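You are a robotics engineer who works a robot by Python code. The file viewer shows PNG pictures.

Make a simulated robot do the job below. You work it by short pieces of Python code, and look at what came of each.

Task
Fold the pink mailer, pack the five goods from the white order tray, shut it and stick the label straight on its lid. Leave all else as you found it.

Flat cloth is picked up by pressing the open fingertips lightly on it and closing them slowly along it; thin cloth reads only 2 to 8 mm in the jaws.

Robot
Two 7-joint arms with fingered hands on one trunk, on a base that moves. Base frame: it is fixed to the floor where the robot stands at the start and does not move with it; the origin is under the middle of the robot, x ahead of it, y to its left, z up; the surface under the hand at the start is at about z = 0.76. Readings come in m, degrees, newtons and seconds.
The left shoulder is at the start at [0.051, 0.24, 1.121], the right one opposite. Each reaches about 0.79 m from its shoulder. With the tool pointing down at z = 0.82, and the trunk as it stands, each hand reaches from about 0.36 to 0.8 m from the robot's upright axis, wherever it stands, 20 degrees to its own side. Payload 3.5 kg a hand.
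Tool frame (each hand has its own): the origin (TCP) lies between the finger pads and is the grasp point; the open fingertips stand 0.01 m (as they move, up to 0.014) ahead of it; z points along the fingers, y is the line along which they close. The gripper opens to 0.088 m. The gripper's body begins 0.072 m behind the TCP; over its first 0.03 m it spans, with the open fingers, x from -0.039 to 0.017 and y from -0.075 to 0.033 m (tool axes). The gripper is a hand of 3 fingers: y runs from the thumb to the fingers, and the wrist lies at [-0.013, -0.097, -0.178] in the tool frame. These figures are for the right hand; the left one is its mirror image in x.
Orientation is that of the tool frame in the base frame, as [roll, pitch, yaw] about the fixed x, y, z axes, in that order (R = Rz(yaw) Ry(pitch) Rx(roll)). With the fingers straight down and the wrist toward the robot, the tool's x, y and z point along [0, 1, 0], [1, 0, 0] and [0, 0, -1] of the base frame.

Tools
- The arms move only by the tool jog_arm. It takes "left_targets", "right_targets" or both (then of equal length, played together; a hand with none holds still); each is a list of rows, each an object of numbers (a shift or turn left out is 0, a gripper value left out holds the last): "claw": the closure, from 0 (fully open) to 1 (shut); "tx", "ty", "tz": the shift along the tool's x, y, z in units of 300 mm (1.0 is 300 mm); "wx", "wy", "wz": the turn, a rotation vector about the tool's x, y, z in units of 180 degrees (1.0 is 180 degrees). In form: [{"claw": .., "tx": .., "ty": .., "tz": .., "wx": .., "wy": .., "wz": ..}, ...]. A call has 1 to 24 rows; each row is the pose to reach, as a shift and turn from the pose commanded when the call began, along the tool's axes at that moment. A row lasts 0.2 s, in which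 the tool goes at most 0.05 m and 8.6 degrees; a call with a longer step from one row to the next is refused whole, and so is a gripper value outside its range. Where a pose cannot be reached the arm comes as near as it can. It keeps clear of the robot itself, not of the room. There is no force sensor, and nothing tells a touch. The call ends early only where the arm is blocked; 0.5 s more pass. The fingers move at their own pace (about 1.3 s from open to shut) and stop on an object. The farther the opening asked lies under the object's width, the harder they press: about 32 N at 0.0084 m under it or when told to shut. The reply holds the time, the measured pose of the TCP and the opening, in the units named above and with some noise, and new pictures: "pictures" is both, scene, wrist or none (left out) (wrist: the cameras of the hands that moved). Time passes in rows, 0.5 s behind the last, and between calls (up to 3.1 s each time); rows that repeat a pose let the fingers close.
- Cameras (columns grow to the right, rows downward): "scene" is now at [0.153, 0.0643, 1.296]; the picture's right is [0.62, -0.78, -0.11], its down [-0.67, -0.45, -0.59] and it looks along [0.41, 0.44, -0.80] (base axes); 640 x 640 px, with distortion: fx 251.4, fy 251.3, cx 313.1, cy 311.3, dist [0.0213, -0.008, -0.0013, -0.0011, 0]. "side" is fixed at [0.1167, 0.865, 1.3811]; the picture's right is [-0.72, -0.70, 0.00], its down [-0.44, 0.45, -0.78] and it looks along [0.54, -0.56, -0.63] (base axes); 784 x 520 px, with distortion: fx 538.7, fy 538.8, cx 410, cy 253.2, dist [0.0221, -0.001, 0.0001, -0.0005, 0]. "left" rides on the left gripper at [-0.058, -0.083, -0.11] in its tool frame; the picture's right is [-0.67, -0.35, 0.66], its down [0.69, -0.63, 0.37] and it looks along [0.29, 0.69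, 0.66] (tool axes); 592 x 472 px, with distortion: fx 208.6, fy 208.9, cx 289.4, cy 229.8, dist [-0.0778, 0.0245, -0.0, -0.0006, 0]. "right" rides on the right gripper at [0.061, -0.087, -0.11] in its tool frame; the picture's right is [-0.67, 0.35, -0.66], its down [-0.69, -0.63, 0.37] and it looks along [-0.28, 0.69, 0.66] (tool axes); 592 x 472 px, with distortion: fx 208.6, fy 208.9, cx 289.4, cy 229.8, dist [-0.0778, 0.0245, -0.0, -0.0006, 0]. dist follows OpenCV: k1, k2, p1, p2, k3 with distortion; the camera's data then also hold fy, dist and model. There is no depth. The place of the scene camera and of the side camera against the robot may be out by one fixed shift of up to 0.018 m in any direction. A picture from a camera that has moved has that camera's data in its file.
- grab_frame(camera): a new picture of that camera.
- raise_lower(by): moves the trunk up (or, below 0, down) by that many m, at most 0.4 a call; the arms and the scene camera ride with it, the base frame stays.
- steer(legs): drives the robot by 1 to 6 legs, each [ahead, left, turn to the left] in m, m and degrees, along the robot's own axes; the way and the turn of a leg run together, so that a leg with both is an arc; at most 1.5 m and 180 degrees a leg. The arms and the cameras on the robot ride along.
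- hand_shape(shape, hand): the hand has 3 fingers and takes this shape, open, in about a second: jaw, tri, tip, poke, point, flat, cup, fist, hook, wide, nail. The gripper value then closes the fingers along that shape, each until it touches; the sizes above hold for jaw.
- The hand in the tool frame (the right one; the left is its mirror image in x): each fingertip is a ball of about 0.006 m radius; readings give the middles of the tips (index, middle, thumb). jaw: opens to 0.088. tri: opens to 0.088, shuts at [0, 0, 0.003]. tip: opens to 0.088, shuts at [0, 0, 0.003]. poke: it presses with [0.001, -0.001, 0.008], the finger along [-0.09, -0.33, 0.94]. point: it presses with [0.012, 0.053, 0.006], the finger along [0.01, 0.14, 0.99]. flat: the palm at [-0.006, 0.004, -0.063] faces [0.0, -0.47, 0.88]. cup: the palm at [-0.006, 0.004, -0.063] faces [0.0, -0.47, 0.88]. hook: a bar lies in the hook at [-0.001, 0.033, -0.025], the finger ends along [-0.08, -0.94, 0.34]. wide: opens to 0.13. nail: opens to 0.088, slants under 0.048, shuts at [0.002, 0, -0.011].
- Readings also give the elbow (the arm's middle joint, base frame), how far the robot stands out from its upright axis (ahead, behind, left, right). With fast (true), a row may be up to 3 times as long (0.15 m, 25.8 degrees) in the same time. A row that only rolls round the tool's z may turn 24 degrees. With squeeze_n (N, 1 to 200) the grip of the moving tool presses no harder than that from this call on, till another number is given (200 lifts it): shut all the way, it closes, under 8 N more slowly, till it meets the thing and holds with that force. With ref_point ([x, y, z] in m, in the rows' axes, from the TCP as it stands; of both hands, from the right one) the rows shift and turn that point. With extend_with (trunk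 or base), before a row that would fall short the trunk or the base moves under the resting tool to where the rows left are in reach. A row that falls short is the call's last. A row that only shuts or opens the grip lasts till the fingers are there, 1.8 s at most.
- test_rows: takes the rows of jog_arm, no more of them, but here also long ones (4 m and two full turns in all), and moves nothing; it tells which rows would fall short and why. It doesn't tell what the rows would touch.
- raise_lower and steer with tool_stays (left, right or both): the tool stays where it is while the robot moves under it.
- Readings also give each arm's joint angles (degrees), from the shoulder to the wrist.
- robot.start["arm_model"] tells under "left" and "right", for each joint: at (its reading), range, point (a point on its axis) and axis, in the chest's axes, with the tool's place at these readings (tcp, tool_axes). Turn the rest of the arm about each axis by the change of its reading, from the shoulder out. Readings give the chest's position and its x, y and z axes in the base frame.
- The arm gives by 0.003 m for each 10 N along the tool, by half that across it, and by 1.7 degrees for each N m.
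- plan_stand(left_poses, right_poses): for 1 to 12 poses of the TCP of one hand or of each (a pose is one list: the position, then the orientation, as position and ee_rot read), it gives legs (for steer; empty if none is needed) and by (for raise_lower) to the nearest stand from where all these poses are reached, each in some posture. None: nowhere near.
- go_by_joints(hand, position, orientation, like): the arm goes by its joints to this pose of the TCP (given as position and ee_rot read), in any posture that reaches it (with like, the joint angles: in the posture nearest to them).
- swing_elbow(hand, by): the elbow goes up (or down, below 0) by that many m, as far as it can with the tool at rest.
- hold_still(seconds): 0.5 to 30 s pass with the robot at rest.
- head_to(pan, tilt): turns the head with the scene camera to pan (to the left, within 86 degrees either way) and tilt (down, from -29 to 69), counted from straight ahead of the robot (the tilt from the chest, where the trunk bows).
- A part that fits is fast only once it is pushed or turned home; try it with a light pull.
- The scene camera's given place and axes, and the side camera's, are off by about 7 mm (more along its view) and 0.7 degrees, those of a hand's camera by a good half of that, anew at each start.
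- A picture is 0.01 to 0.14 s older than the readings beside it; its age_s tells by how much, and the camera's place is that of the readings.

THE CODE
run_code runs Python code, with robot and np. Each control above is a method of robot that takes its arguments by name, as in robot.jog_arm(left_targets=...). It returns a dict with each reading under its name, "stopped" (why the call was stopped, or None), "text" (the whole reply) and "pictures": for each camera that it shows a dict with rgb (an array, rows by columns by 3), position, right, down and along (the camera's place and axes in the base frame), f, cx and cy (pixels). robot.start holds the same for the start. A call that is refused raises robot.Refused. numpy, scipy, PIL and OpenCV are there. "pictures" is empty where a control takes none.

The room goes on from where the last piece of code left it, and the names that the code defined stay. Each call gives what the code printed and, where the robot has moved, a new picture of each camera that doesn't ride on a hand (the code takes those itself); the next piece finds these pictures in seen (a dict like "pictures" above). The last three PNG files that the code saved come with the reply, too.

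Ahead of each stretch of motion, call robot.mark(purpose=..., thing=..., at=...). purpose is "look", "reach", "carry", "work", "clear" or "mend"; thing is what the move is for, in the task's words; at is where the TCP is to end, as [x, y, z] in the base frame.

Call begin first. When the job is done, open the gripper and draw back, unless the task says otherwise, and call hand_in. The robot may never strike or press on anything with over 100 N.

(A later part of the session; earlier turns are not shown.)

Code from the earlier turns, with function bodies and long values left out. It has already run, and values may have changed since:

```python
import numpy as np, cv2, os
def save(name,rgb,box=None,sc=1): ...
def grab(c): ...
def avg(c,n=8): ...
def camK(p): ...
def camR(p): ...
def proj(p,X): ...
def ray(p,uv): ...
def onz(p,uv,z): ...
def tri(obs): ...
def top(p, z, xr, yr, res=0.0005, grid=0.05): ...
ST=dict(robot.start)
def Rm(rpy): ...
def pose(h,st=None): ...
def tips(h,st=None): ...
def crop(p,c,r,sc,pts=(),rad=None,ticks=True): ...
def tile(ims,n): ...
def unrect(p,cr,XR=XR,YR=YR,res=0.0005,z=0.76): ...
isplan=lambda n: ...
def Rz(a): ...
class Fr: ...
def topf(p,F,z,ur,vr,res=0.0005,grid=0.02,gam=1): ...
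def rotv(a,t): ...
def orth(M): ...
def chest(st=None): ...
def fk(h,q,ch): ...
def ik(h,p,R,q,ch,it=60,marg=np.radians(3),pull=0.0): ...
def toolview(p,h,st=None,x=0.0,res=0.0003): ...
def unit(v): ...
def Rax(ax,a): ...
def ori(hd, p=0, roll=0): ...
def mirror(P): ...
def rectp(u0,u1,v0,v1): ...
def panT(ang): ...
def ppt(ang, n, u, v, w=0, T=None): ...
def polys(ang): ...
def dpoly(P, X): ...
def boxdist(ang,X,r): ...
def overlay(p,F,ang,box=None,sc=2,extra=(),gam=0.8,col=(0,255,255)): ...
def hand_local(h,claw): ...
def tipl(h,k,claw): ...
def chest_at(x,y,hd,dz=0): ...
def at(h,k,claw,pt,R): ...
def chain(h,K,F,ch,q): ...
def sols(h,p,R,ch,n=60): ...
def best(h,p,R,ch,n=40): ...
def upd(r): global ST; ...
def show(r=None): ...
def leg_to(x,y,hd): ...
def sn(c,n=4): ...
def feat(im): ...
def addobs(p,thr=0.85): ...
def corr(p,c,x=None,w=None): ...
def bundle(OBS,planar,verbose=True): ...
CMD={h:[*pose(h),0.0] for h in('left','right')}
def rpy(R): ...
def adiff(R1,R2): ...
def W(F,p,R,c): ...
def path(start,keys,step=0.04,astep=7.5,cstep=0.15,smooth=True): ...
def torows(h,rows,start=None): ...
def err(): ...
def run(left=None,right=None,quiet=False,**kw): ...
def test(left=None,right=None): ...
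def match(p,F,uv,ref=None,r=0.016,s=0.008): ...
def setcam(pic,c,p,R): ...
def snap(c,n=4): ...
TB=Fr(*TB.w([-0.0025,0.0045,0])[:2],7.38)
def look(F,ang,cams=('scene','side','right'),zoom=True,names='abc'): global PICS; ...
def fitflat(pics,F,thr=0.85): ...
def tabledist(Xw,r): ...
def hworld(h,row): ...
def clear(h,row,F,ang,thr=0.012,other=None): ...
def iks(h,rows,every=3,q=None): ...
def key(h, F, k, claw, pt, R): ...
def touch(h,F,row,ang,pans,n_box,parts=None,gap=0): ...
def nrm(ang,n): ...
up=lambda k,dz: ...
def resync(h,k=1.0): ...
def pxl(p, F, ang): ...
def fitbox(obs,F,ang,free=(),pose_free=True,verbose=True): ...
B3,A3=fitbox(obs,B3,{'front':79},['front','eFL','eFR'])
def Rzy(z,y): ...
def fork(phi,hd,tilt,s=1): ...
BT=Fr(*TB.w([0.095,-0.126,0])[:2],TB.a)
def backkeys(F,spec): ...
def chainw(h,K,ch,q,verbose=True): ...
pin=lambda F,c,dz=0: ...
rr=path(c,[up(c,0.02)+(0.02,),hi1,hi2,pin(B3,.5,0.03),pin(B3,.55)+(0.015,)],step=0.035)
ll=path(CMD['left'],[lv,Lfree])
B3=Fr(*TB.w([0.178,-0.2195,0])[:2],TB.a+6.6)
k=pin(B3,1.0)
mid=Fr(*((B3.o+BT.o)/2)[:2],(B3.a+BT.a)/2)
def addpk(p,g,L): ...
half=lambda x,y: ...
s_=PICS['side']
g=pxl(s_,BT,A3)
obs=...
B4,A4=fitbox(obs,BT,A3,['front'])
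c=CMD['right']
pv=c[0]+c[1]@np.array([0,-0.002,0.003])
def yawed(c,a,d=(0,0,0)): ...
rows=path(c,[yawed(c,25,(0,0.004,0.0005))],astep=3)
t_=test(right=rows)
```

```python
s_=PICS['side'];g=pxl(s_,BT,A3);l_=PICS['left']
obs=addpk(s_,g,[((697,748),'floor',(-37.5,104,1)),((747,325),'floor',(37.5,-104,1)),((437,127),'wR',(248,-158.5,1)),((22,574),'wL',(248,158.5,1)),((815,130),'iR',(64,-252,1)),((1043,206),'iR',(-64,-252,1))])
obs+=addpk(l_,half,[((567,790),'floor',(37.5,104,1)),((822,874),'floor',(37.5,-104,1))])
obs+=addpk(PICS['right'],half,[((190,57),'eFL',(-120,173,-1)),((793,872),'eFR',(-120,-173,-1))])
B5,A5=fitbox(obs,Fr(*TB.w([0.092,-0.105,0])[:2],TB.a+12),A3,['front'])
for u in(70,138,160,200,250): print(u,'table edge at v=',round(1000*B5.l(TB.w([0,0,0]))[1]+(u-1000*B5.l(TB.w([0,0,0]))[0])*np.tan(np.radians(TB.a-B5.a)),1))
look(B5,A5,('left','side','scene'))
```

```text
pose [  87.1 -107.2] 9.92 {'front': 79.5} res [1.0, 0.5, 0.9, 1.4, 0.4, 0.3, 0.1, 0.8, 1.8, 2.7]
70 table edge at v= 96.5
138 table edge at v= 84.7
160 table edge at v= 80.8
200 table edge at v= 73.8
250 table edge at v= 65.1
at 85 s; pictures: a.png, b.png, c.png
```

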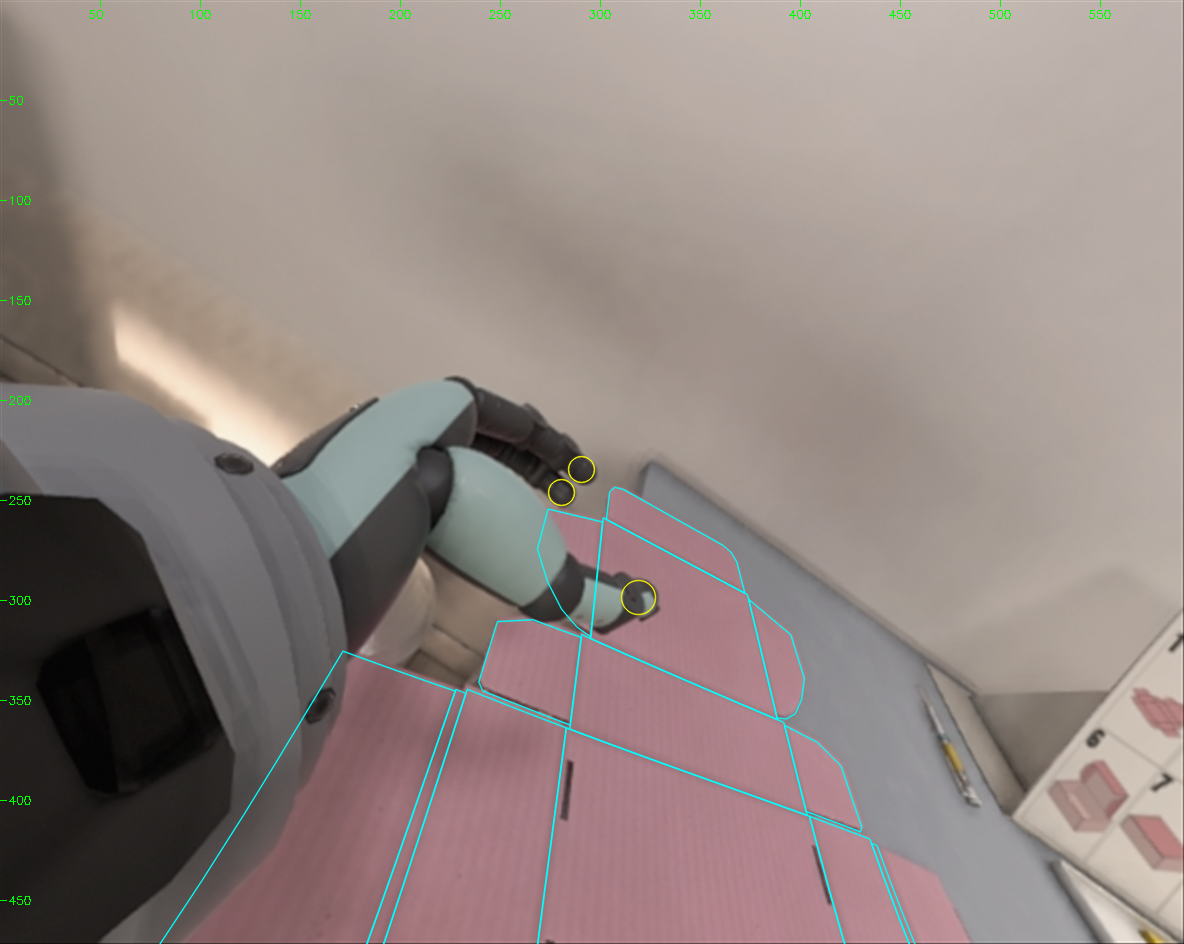

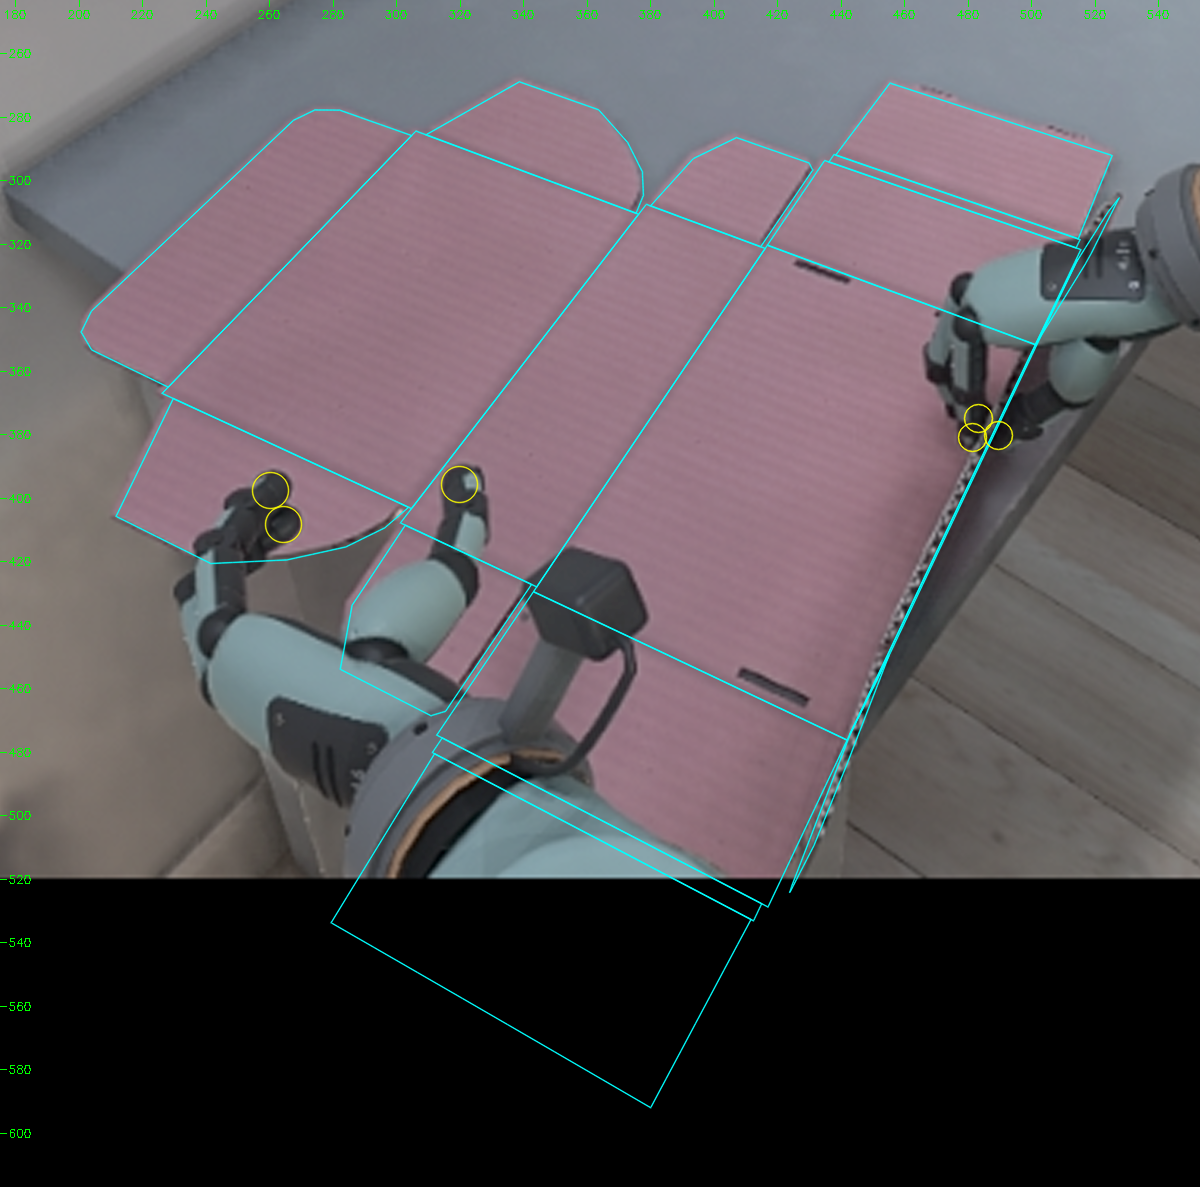

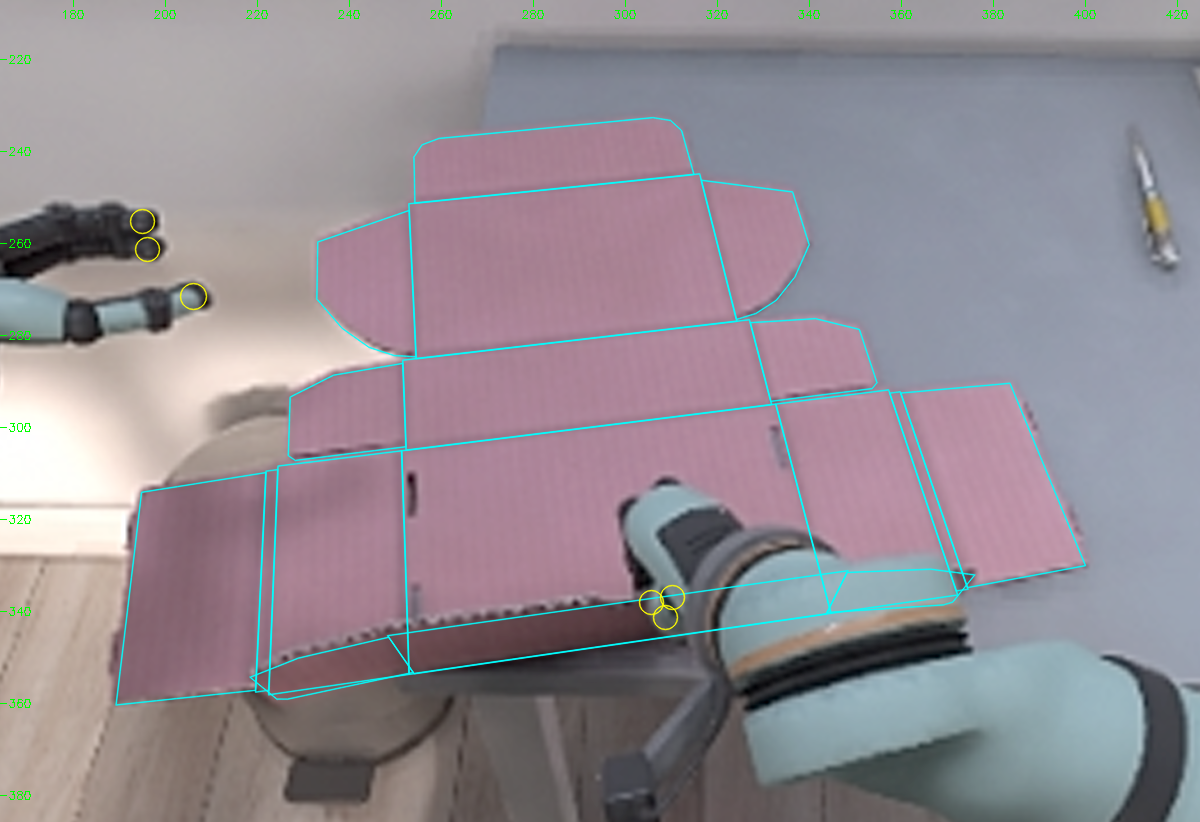

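```python
A5['front']=81
def backkeys(F,spec,other=None):
    out=[]
    for th,ld,u_,v_,phi,hd,tl,cl in spec:
        a={'front':81,'back':th,'lid':ld};R=fork(phi,hd,tl)
        k=key('left',F,'f',cl,ppt(a,'lid',u_,v_,-7),R)
        k2=touch('left',F,k,a,['lid'],nrm(a,'lid'),['idx','mid'])
        print(th,((k2[0]-k[0])*1000).round(0),clear('left',k2,F,a,0.012,other=other),'| R:',clear('right',up(other,0.007),F,a,0.02).replace('idx/floor','').replace('mid/floor','') if other else '');out.append(k2)
    return out
holdA=key('right',B5,'c',0,[-0.006,-0.030,0.0005],ori(20,0.5))
spec=[(0,0,166,96,0,-68,-2,.5),(12,3,165,96,8,-70,0,.5),(25,7,164,96,20,-73,2,.5),(42,10,163,96,36,-77,5,.5),(60,12,162,96,52,-82,8,.5),(80,15,162,96,70,-87,10,.5),(100,17,162,96,87,-90,12,.5)]
KB=backkeys(B5,spec,holdA)
k0=KB[0];zax=k0[1][:,2]
ins=(k0[0]+[0,0,-0.008],k0[1],.45);pre=(k0[0]-zax*0.075+[0,0,-0.012],k0[1],.45)
hi=(pre[0]+[-0.02,0.01,0.06],B5.R@fork(30,-62,8),.45)
ll=path(CMD['left'],[hi,pre,ins+(0.025,)])
print([clear('left',k,B5,A5,0.012) for k in ll])
c=CMD['right'];op=(c[0],c[1],0.55)
rr=[op,op]+path(op,[(c[0]+[0,0,0.05],c[1],.35),up(holdA,0.085)[:2]+(0.1,),up(holdA,0.03),holdA+(0.01,)],step=0.035)
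print([clear('right',k,B5,A5,0.008) for k in rr])
arc=path(ins,KB,step=0.014);print(len(ll),len(rr),len(arc))
test(left=ll+arc,right=rr);iks('left',ll+arc)
```

```text
0 [ 0.  0. -0.] idx/lid -0, mid/lid 0, mid/eBL -0, palm/eBL -12, idx/wL -0, mid/wL 2, mid/table 6 | R:  -0,  -1, thb/floor -0, thb/front 11, mid/back 20, idx/table 2, mid/table 1, thb/table 2
12 [ 0.  0. -0.] mid/back 10, idx/lid 1, mid/lid -0, mid/eBL -7, palm/eBL -6, idx/wL 0, mid/wL 2 | R:  -0,  -1, thb/floor -0, thb/front 11, mid/back 20, idx/table 2, mid/table 1, thb/table 2
25 [ 0.  0. -1.] mid/back 8, idx/lid 2, mid/lid -0, mid/eBL -3, palm/eBL 3, idx/wL -3, mid/wL 1 | R:  -0,  -1, thb/floor -0, thb/front 11, mid/back 20, idx/table 2, mid/table 1, thb/table 2
42 [ 1.  0. -1.] mid/back 9, idx/lid 3, mid/lid -0, mid/eBL 4, idx/wL -6, mid/wL 1, palm/wL 8 | R:  -0,  -1, thb/floor -0, thb/front 11, mid/back 20, idx/table 2, mid/table 1, thb/table 2
60 [ 2.  1. -1.] mid/back 10, idx/lid 4, mid/lid -0, mid/eBL 11, idx/wL -4, mid/wL 1, palm/wL 1 | R:  -0,  -1, thb/floor -0, thb/front 11, mid/back 20, idx/table 2, mid/table 1, thb/table 2
80 [2. 1. 0.] mid/back 11, idx/lid 5, mid/lid -0, idx/wL 3, mid/wL 0, palm/wL -3 | R:  -0,  -1, thb/floor -0, thb/front 11, mid/back 17, idx/table 2, mid/table 1, thb/table 2
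100 [3. 1. 1.] mid/back 12, idx/lid 6, mid/lid -0, idx/wL 7, mid/wL 0, palm/wL -1, thb/wL 11 | R:  -0,  -1, thb/floor -0, thb/front 11, mid/back 7, mid/lid 16, palm/lid 19, idx/table 2, mid/table 1, thb/table 2
['', '', '', '', '', '', '', '', 'mid/eBL 11', 'mid/eBL 5', '', '', '', 'palm/eBL 6', 'idx/lid 10, mid/lid 10, mid/eBL 8, palm/eBL -12, idx/wL 10, mid/wL 11, mid/table 6']
['', '', '', '', '', '', '', 'idx/floor 7, mid/floor 7, thb/floor 8', 'idx/floor -3, mid/floor -4, thb/floor -3, idx/table -1, mid/table -2, thb/table -1', 'idx/floor -7, mid/floor -6, thb/floor -7, idx/table -5, mid/table -6, thb/table -5']
15 10 14
every row is in reach
left fingertips at the last pose, as now bent (base frame): [[0.45, 0.61, 0.862], [0.448, 0.612, 0.848], [0.391, 0.592, 0.86]]
right fingertips at the last pose, as now bent (base frame): [[0.423, 0.48, 0.758], [0.428, 0.47, 0.759], [0.416, 0.472, 0.76]]
  ik 0 0.1 [40, 76, -54, 119, 161, 40, -9]
  ik 3 0.1 [72, 77, -93, 111, 161, 33, 31]
  ik 6 0.0 [84, 71, -110, 101, 161, 19, 66]
  ik 9 0.1 [65, 64, -89, 82, 161, -11, 86]
  ik 12 0.0 [58, 54, -74, 65, 160, -33, 98]
  ik 15 0.0 [66, 49, -79, 63, 157, -29, 103]
  ik 18 0.1 [74, 57, -91, 79, 142, -10, 100]
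  ik 21 0.0 [86, 60, -109, 93, 130, 13, 89]
  ik 24 0.0 [88, 63, -115, 102, 119, 31, 69]
  ik 27 0.0 [83, 65, -115, 106, 103, 45, 52]
  ik 28 0.0 [80, 65, -115, 107, 97, 49, 47]
at 85 s; pictures: scene, side
```

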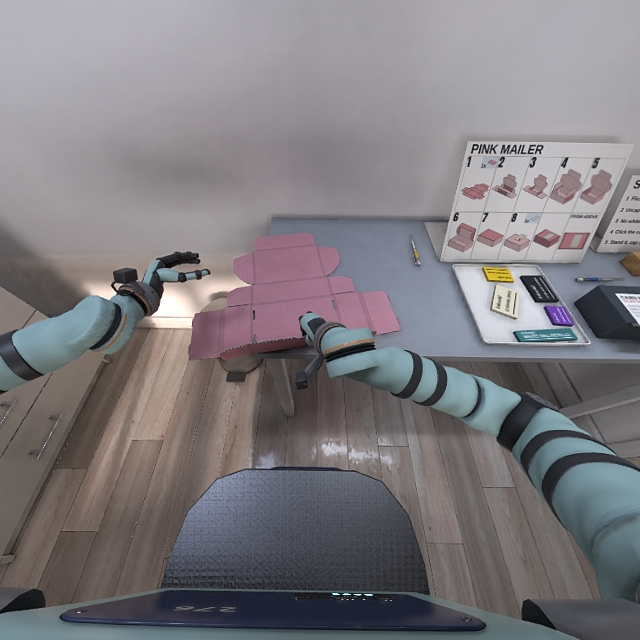

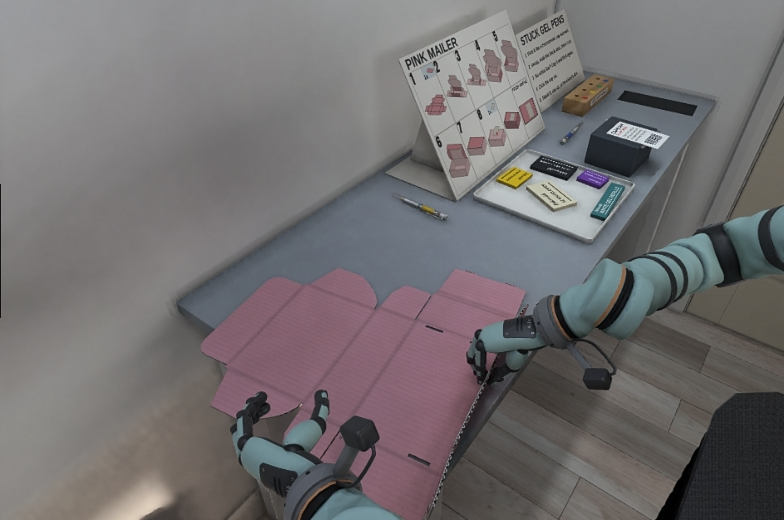

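```python
holdA=key('right',B5,'c',0,[-0.008,-0.034,0.0005],ori(22,0.5))
spec=[(0,0,170,102,0,-82,-2,.5),(12,3,168,101,8,-83,0,.5),(25,7,165,100,20,-84,2,.5),(42,10,163,99,36,-85,4,.5),(60,12,162,99,52,-87,5,.5),(80,15,162,99,70,-89,6,.5),(98,17,162,99,86,-90,7,.5)]
KB=backkeys(B5,spec,holdA)
k0=KB[0];zax=k0[1][:,2]
ins=(k0[0]+[0,0,-0.006],k0[1],.45);pre=(k0[0]-zax*0.072+[0,0,-0.010],B5.R@fork(0,-76,-2),.45)
hi=(pre[0]+[-0.015,0.02,0.06],B5.R@fork(25,-68,8),.45)
ll=path(CMD['left'],[hi,pre,ins+(0.025,)])
print([clear('left',k,B5,A5,0.012) for k in ll])
c=CMD['right'];op=(c[0],c[1],0.55)
rr=[op,op]+path(op,[(c[0]+[0,0,0.05],c[1],.35),up(holdA,0.085)[:2]+(0.1,),up(holdA,0.03),holdA+(0.01,)],step=0.035)
arc=path(ins,KB,step=0.014);print(len(ll),len(rr),len(arc))
test(left=ll+arc,right=rr);iks('left',ll+arc)
```

```text
0 [0. 0. 1.] idx/lid 0, mid/lid -0, palm/eBL 12, idx/wL -1, mid/wL -1 | R:  -0,  -1, thb/floor -0, thb/front 10, idx/table 2, mid/table 1, thb/table 2
12 [ 0.  0. -0.] idx/lid 2, mid/lid -0, mid/eBL 11, palm/eBL 11, idx/wL 1, mid/wL -0, palm/wL 11 | R:  -0,  -1, thb/floor -0, thb/front 10, idx/table 2, mid/table 1, thb/table 2
25 [ 0.  0. -1.] idx/lid 2, mid/lid -0, mid/eBL 9, idx/wL 0, mid/wL -0, palm/wL 10 | R:  -0,  -1, thb/floor -0, thb/front 10, idx/table 2, mid/table 1, thb/table 2
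42 [ 1.  0. -1.] mid/back 11, idx/lid 3, mid/lid -0, mid/eBL 10, idx/wL -0, mid/wL -0, palm/wL 7 | R:  -0,  -1, thb/floor -0, thb/front 10, idx/table 2, mid/table 1, thb/table 2
60 [ 2.  1. -1.] mid/back 10, idx/lid 4, mid/lid -0, idx/wL 2, mid/wL -0, palm/wL 4 | R:  -0,  -1, thb/floor -0, thb/front 10, idx/table 2, mid/table 1, thb/table 2
80 [2. 1. 0.] mid/back 11, idx/lid 5, mid/lid -0, idx/wL 5, mid/wL -0, palm/wL 4 | R:  -0,  -1, thb/floor -0, thb/front 10, mid/back 20, idx/table 2, mid/table 1, thb/table 2
98 [2. 1. 1.] mid/back 11, idx/lid 6, mid/lid -0, idx/wL 6, mid/wL -0, palm/wL 5 | R:  -0,  -1, thb/floor -0, thb/front 10, mid/back 11, mid/lid 19, idx/table 2, mid/table 1, thb/table 2
['', '', '', '', '', '', '', '', '', '', '', '', '', 'idx/wL 12', 'idx/lid 8, mid/lid 8, idx/wL 7, mid/wL 8']
15 10 14
every row is in reach
left fingertips at the last pose, as now bent (base frame): [[0.451, 0.614, 0.862], [0.45, 0.615, 0.848], [0.393, 0.596, 0.861]]
right fingertips at the last pose, as now bent (base frame): [[0.422, 0.476, 0.758], [0.427, 0.466, 0.759], [0.416, 0.467, 0.76]]
  ik 0 0.1 [44, 78, -58, 117, 161, 37, -5]
  ik 3 0.0 [79, 78, -99, 105, 161, 23, 39]
  ik 6 0.0 [82, 71, -105, 91, 161, 2, 70]
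  ik 9 0.1 [64, 61, -82, 69, 161, -31, 89]
  ik 12 0.0 [59, 44, -64, 42, 161, -61, 99]
  ik 15 0.0 [65, 40, -67, 41, 158, -59, 100]
  ik 18 0.0 [64, 53, -71, 68, 142, -35, 95]
  ik 21 0.1 [65, 61, -77, 87, 123, -10, 89]
  ik 24 0.0 [67, 66, -87, 98, 109, 13, 75]
  ik 27 0.0 [61, 67, -86, 104, 95, 30, 58]
  ik 28 0.0 [58, 67, -86, 104, 89, 34, 54]
at 85 s; pictures: scene, side
```

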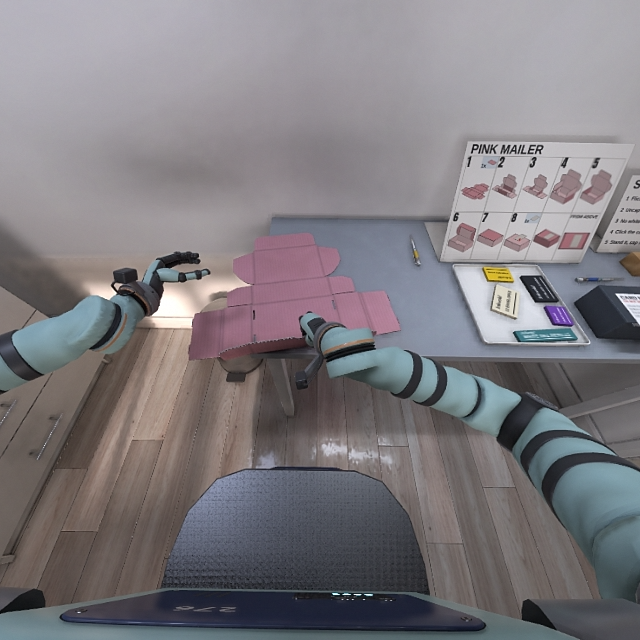

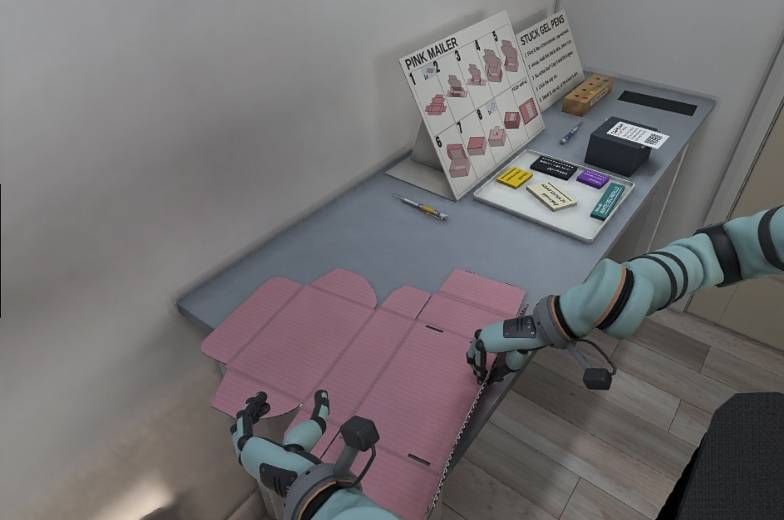

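```python
ins=(k0[0]+[0,0,-0.009],k0[1],.45);pre=(k0[0]-zax*0.072+[0,0,-0.012],B5.R@fork(0,-76,-2),.45)
ll=path(CMD['left'],[hi,pre,ins+(0.025,)])
robot.mark(purpose='reach',thing='pink mailer: back wall and lid',at=ins[0].tolist())
run(left=ll+[ll[-1]],right=rr);print((B5.l(tips('left'))*1000).round(1),(B5.l(tips('right'))*1000).round(1))
look(B5,A5,('left','scene','right'))
```

```text
t 88.7 rows 16
left meas-cmd mm [ 0.3  0.7 -0. ] deg [ 0.3 -0.1  0. ] w 0.0492 q [63, 35, -57, 33, 152, -67, 103]
right meas-cmd mm [1.9 3.7 5.7] deg [ 0.6 -0.8  0.3] w 0.0831 q [49, 26, -50, 98, 49, -80, 57]
[[178.  103.6 -16.9]
 [164.  101.7 -16. ]
 [172.4 103.5  44.2]] [[ 38.6  -6.4   6.9]
 [ 48.9 -18.1   7.6]
 [-51.4 -48.8   6.6]]
at 89 s; pictures: scene, side, a.png, b.png, c.png
```

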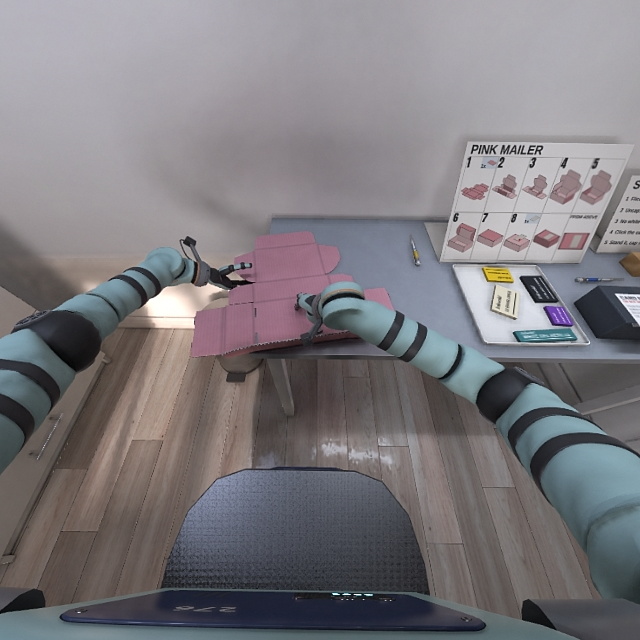

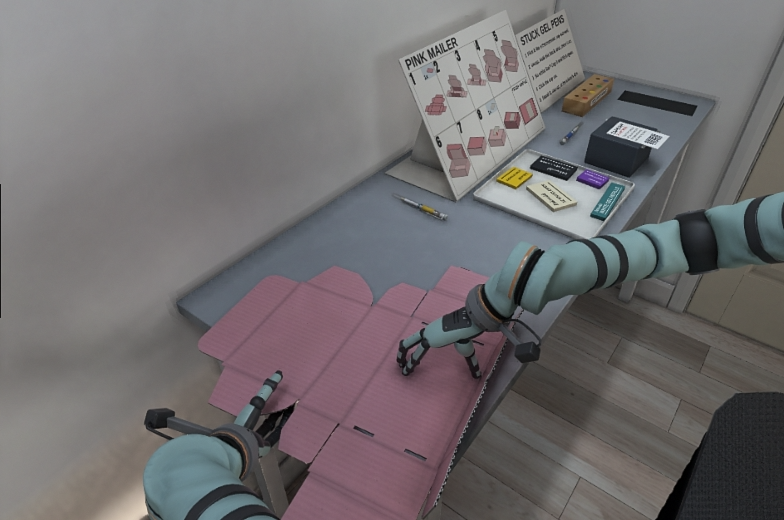

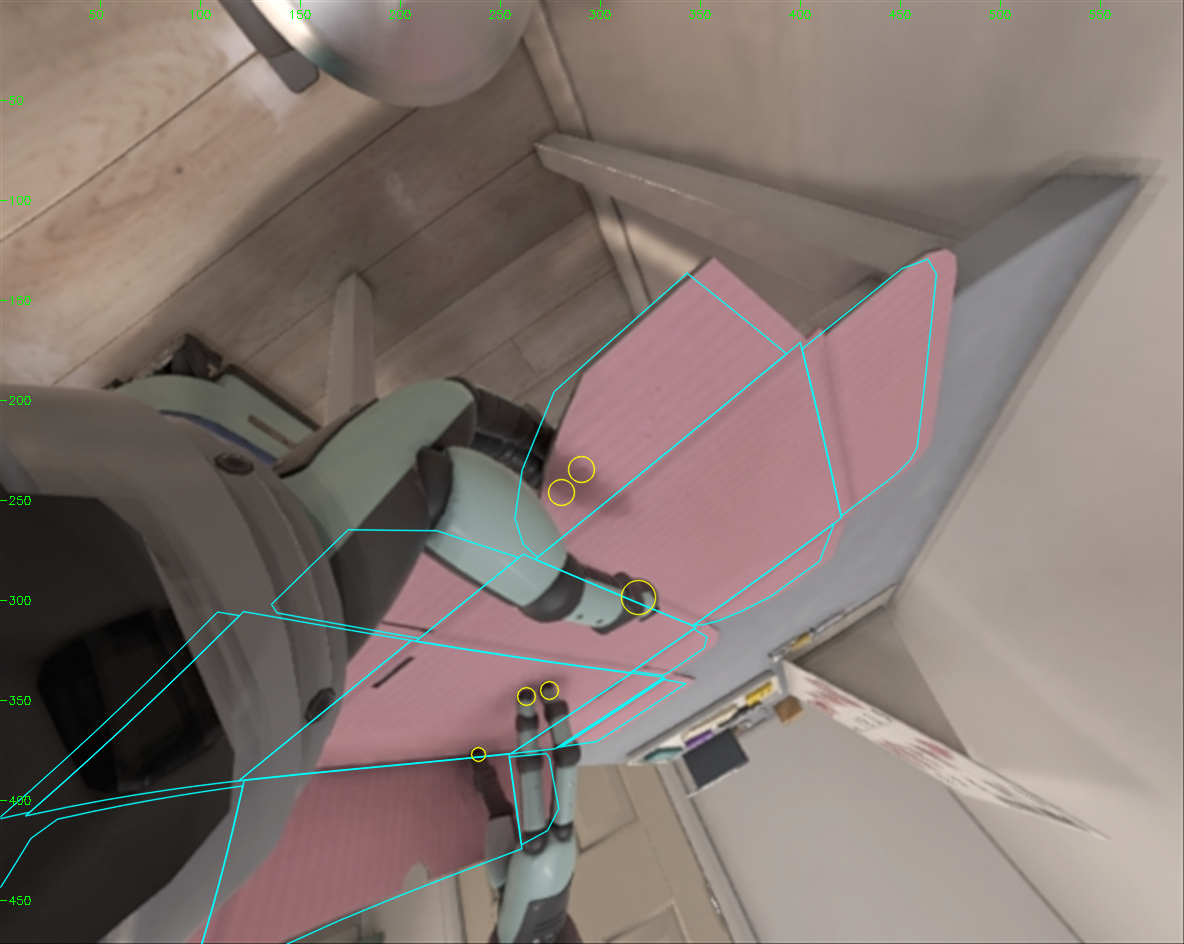

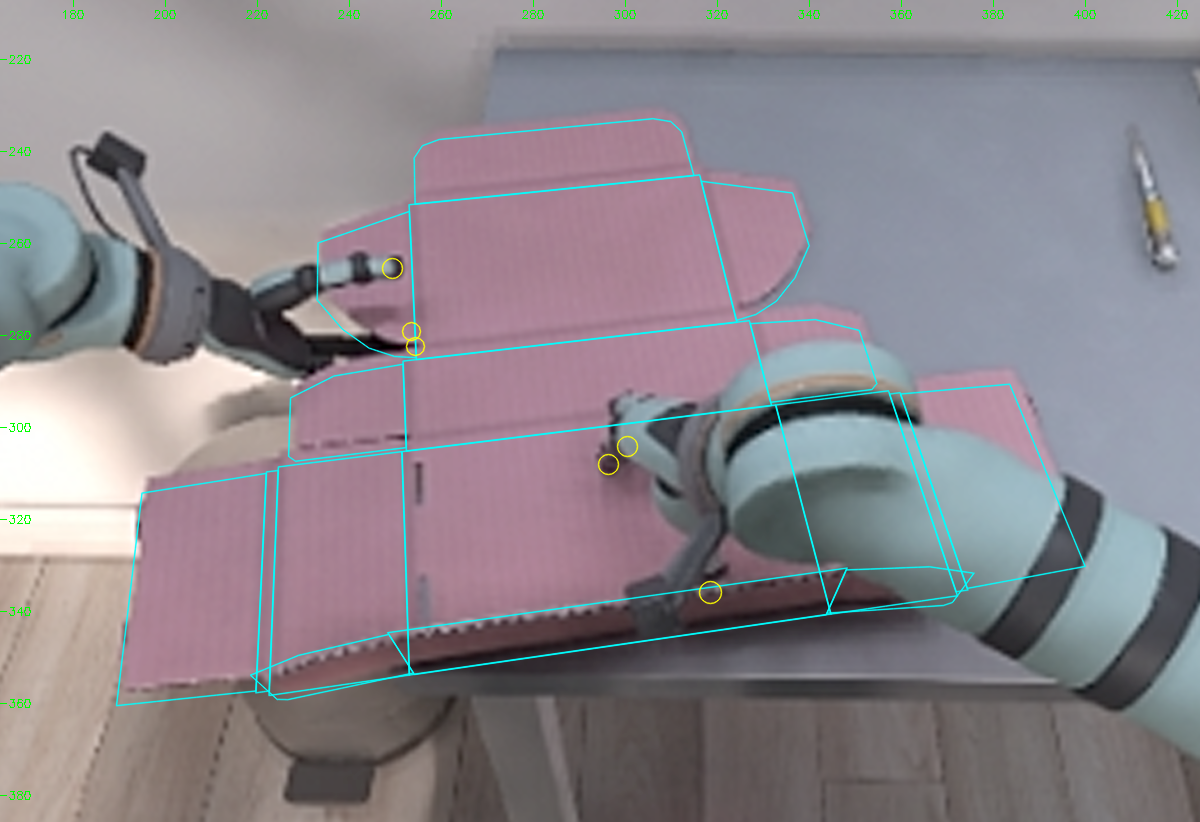

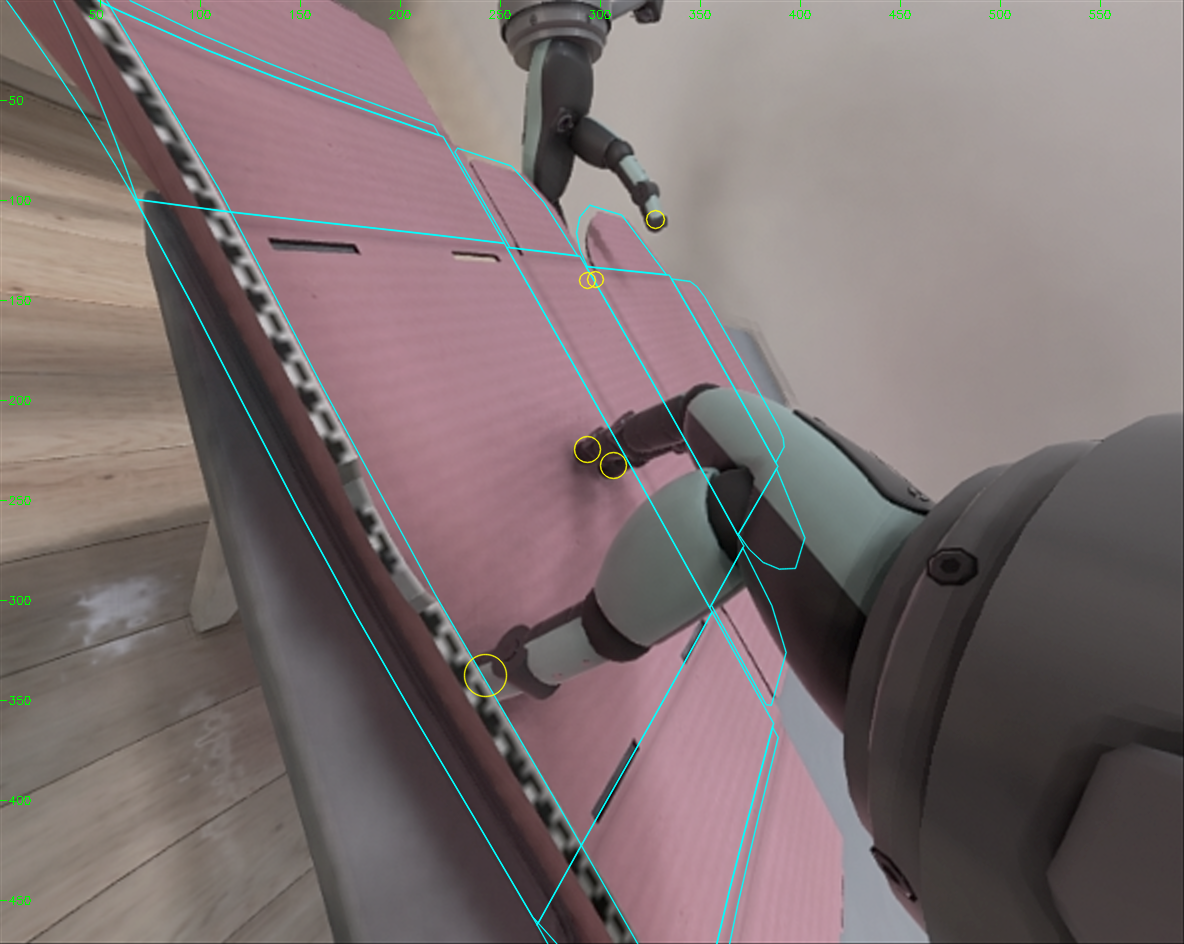

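```python
l_=PICS['left'];r_=PICS['right'];c_=PICS['scene'];g=pxl(c_,B5,A5)
obs=addpk(l_,half,[((713,257),'wL',(248,158.5,1)),((393,672),'floor',(37.5,104,1)),((820,330),'lid',(275.5,99,1))])+addpk(r_,half,[((314,246),'floor',(-37.5,104,1)),((476,257),'floor',(37.5,104,1)),((615,782),'floor',(-37.5,-104,1))])+addpk(c_,g,[((419,483),'floor',(37.5,104,1)),((1017,370),'iR',(64,-252,1)),((795,180),'wR',(248,-158.5,1))])
B6,A6=fitbox(obs,B5,A5)
KB=backkeys(B6,spec,CMD['right'])
arc=path(CMD['left'],KB,step=0.014)
robot.mark(purpose='work',thing='pink mailer: back wall',at=KB[-1][0].tolist())
t_=test(left=arc)
if 'every row' in t_['text']:
    run(left=arc);print((B6.l(tips('left'))*1000).round(1),(B6.l(tips('right'))*1000).round(1))
    A7=dict(A6,back=98,lid=17)
    look(B6,A7,('side','scene','right'))
```

```text
pose [  96.4 -110. ] 10.34 {} res [2.8, 0.4, 1.6, 1.9, 1.6, 1.5, 0.2, 1.4, 0.5]
0 [0. 0. 1.] idx/lid 0, mid/lid -0, palm/eBL 12, idx/wL -1, mid/wL -1 | R:  -0,  -1, thb/floor -0, thb/front 1, idx/table 2, mid/table 1, thb/table 2
12 [ 0.  0. -0.] idx/lid 2, mid/lid -0, mid/eBL 11, palm/eBL 11, idx/wL 1, mid/wL -0, palm/wL 11 | R:  -0,  -1, thb/floor -0, thb/front 1, idx/table 2, mid/table 1, thb/table 2
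25 [ 0.  0. -1.] idx/lid 2, mid/lid -0, mid/eBL 9, idx/wL 0, mid/wL -0, palm/wL 10 | R:  -0,  -1, thb/floor -0, thb/front 1, idx/table 2, mid/table 1, thb/table 2
42 [ 1.  0. -1.] mid/back 11, idx/lid 3, mid/lid -0, mid/eBL 10, idx/wL -0, mid/wL -0, palm/wL 7 | R:  -0,  -1, thb/floor -0, thb/front 1, idx/table 2, mid/table 1, thb/table 2
60 [ 2.  1. -1.] mid/back 10, idx/lid 4, mid/lid -0, idx/wL 2, mid/wL -0, palm/wL 4 | R:  -0,  -1, thb/floor -0, thb/front 1, idx/table 2, mid/table 1, thb/table 2
80 [2. 1. 0.] mid/back 11, idx/lid 5, mid/lid -0, idx/wL 5, mid/wL -0, palm/wL 4 | R:  -0,  -1, thb/floor -0, thb/front 1, idx/table 2, mid/table 1, thb/table 2
98 [2. 1. 1.] mid/back 11, idx/lid 6, mid/lid -0, idx/wL 6, mid/wL -0, palm/wL 5 | R:  -0,  -1, thb/floor -0, thb/front 1, mid/back 20, idx/table 2, mid/table 1, thb/table 2
every row is in reach
left fingertips at the last pose, as now bent (base frame): [[0.46, 0.613, 0.862], [0.459, 0.614, 0.848], [0.402, 0.594, 0.861]]
t 92.0 rows 14
left meas-cmd mm [-0.8  0.4  2.9] deg [-0.1 -0.3 -0.3] w 0.0434 q [28, 54, -41, 102, 47, 2, 93]
right meas-cmd mm [0.7 4.4 8.2] deg [ 1.  -1.4  0.3] w 0.0801 q [49, 26, -50, 99, 48, -79, 57]
[[ 60.6  97.8 103.4]
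 [ 58.  100.6  90.1]
 [  3.3  99.3 102.6]] [[ 29.   -1.1  10. ]
 [ 35.4 -13.8   8.4]
 [-60.7 -40.9   8.3]]
at 94 s; pictures: scene, side, a.png, b.png, c.png
```

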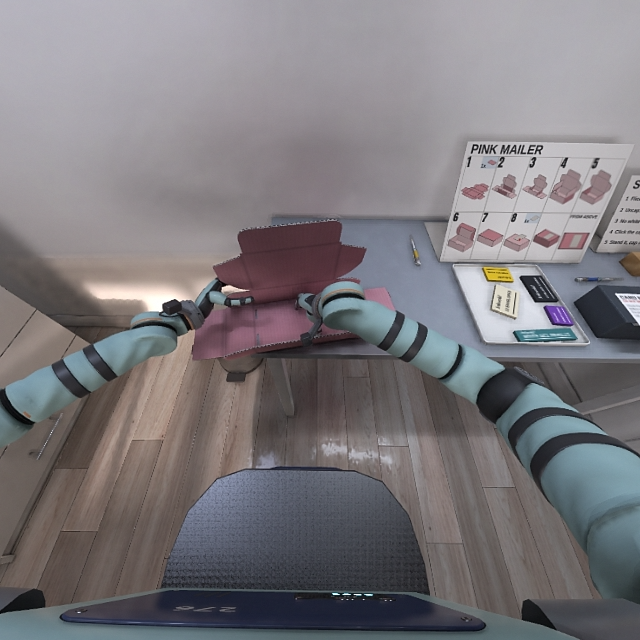

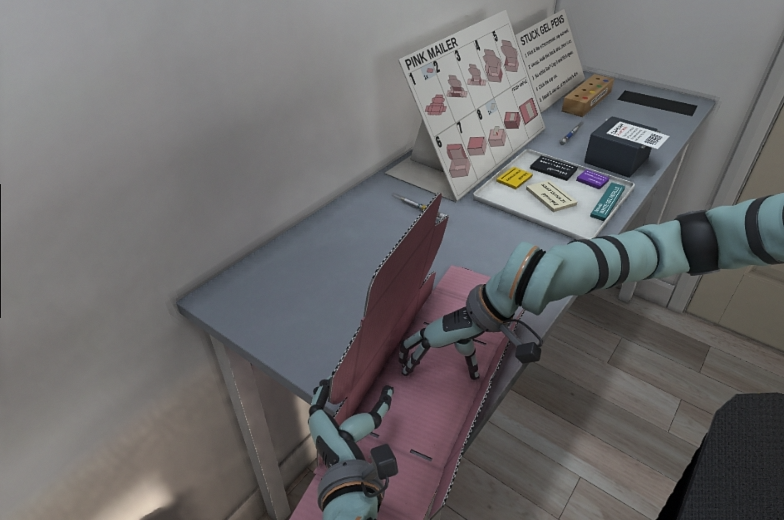

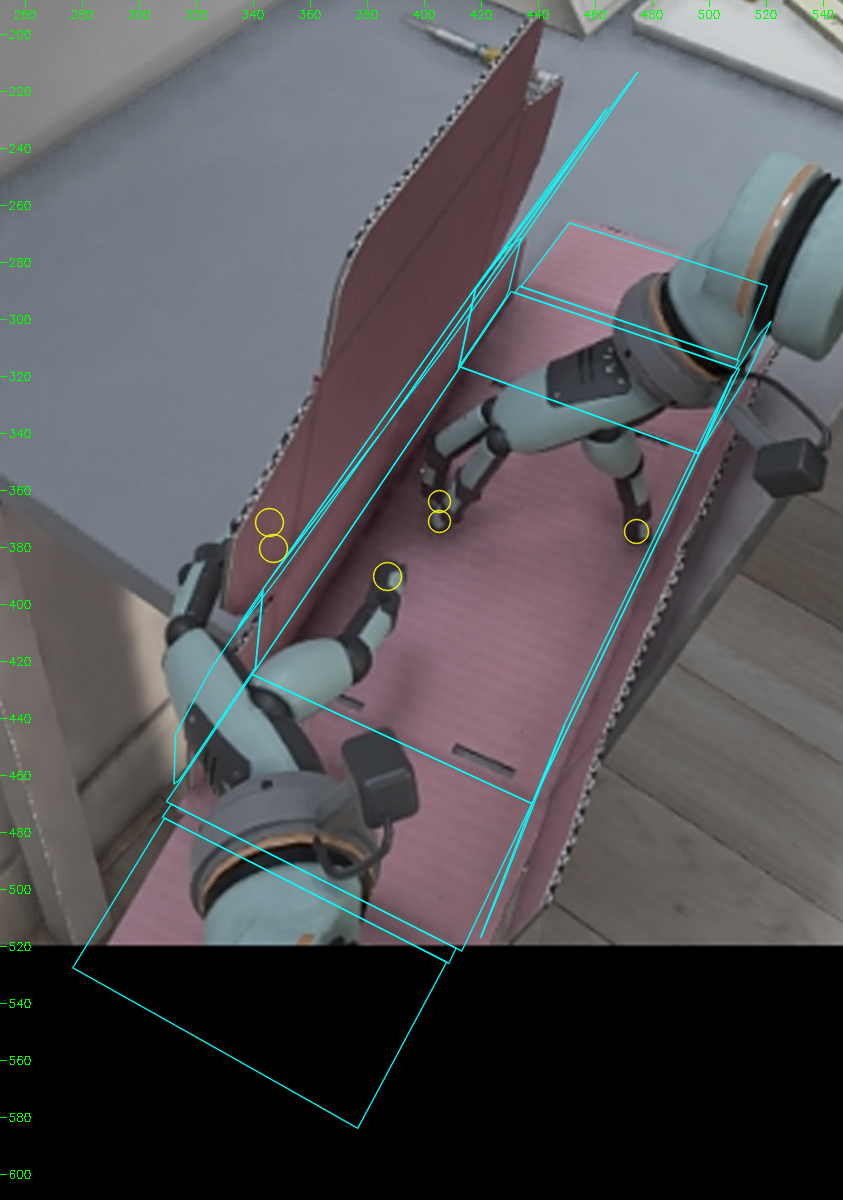

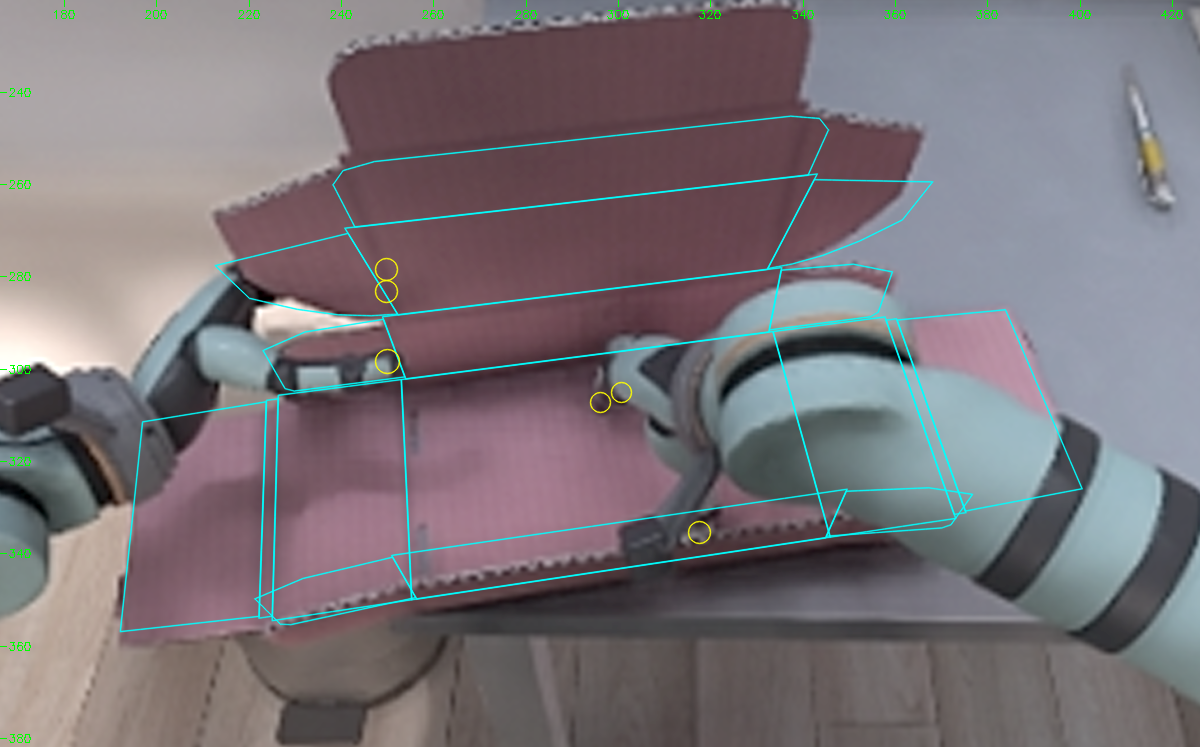

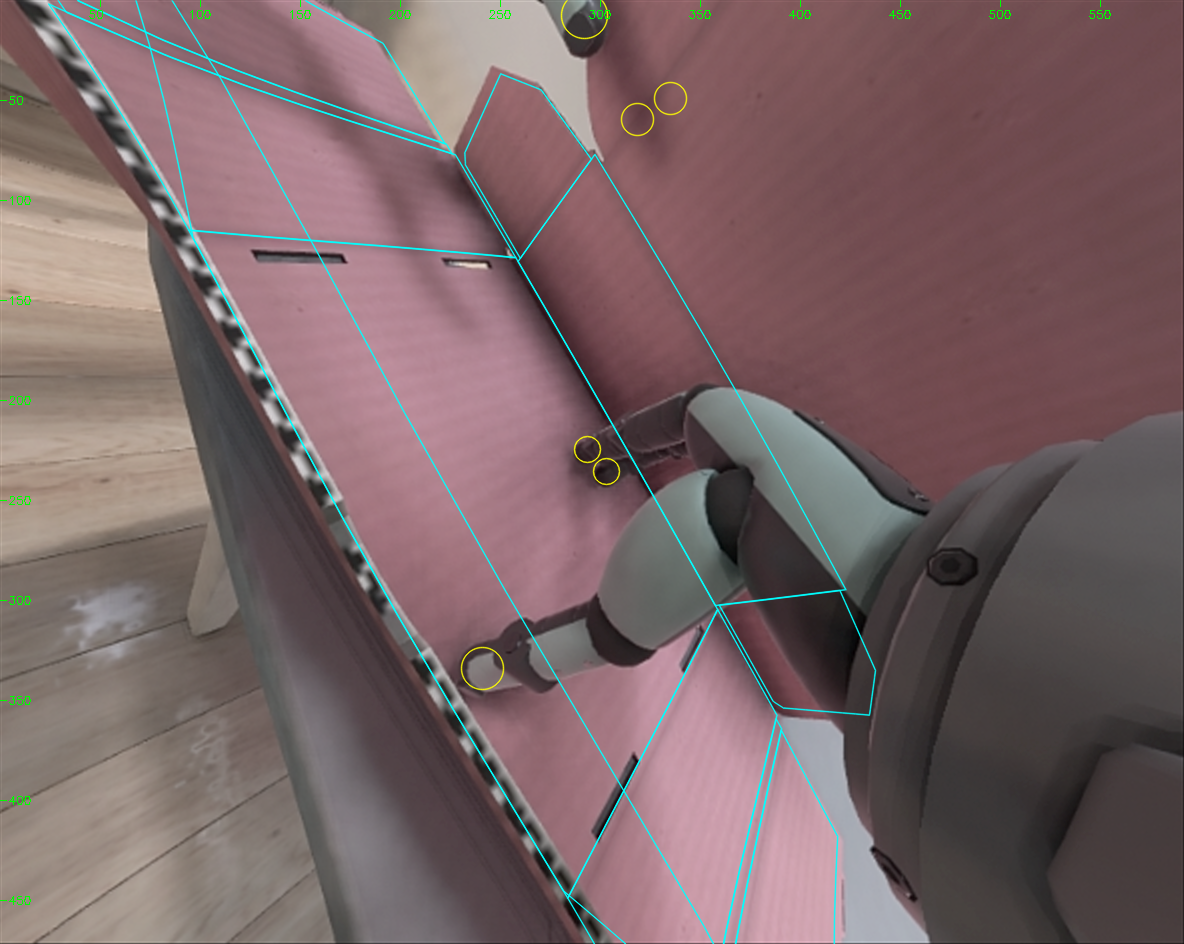

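```python
s_=PICS['side'];r_=PICS['right'];c_=PICS['scene'];g=pxl(c_,B6,A7);gs=pxl(s_,B6,A7)
obs=addpk(r_,half,[((299,256),'floor',(-37.5,104,1)),((467,263),'floor',(37.5,104,1)),((615,796),'floor',(-37.5,-104,1)),((492,66),'eBL',(120,173,1)),((593,150),'back',(138.5,107,1)),((337,500),'front',(-138.5,11,0)),((427,655),'front',(-138.5,-11,0))])
obs+=addpk(c_,g,[((213,214),'wL',(248,158.5)),((924,128),'wR',(248,-158.5)),((1013,312),'iR',(64,-252,1)),((122,644),'iL',(-64,252,1)),((892,274),'eBR',(120,-173)),((341,160),'lid',(275.5,99))])
obs+=addpk(gs and s_,gs,[((483,760),'floor',(-37.5,104,1)),((562,82),'wR',(248,-158.5)),((316,378),'lid',(275.5,99)),((567,222),'iR',(64,-252,1))])
B7,A7=fitbox(obs,B6,dict(A7,lid=5),['back','lid','front','wL','wR'])
print((B7.l(tips('left'))*1000).round(1),(B7.l(tips('right'))*1000).round(1))
look(B7,A7,('side','scene','left'))
```

```text
pose [  91.7 -113.3] 11.44 {'back': 94.5, 'lid': 6.2, 'front': 73.7, 'wL': 0.4, 'wR': 2.8} res [0.7, 0.2, 0.8, 1.5, 1.5, 0.5, 2.9, 0.3, 0.3, 1.2, 0.8, 1.0, 0.6, 1.0, 0.7, 0.3, 1.1]
[[ 67.7  98.9 103.4]
 [ 65.2 101.7  90.1]
 [ 10.4 101.5 102.6]] [[ 34.2   0.6  10. ]
 [ 40.3 -12.1   8.4]
 [-56.2 -37.4   8.3]]
at 94 s; pictures: a.png, b.png, c.png
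```

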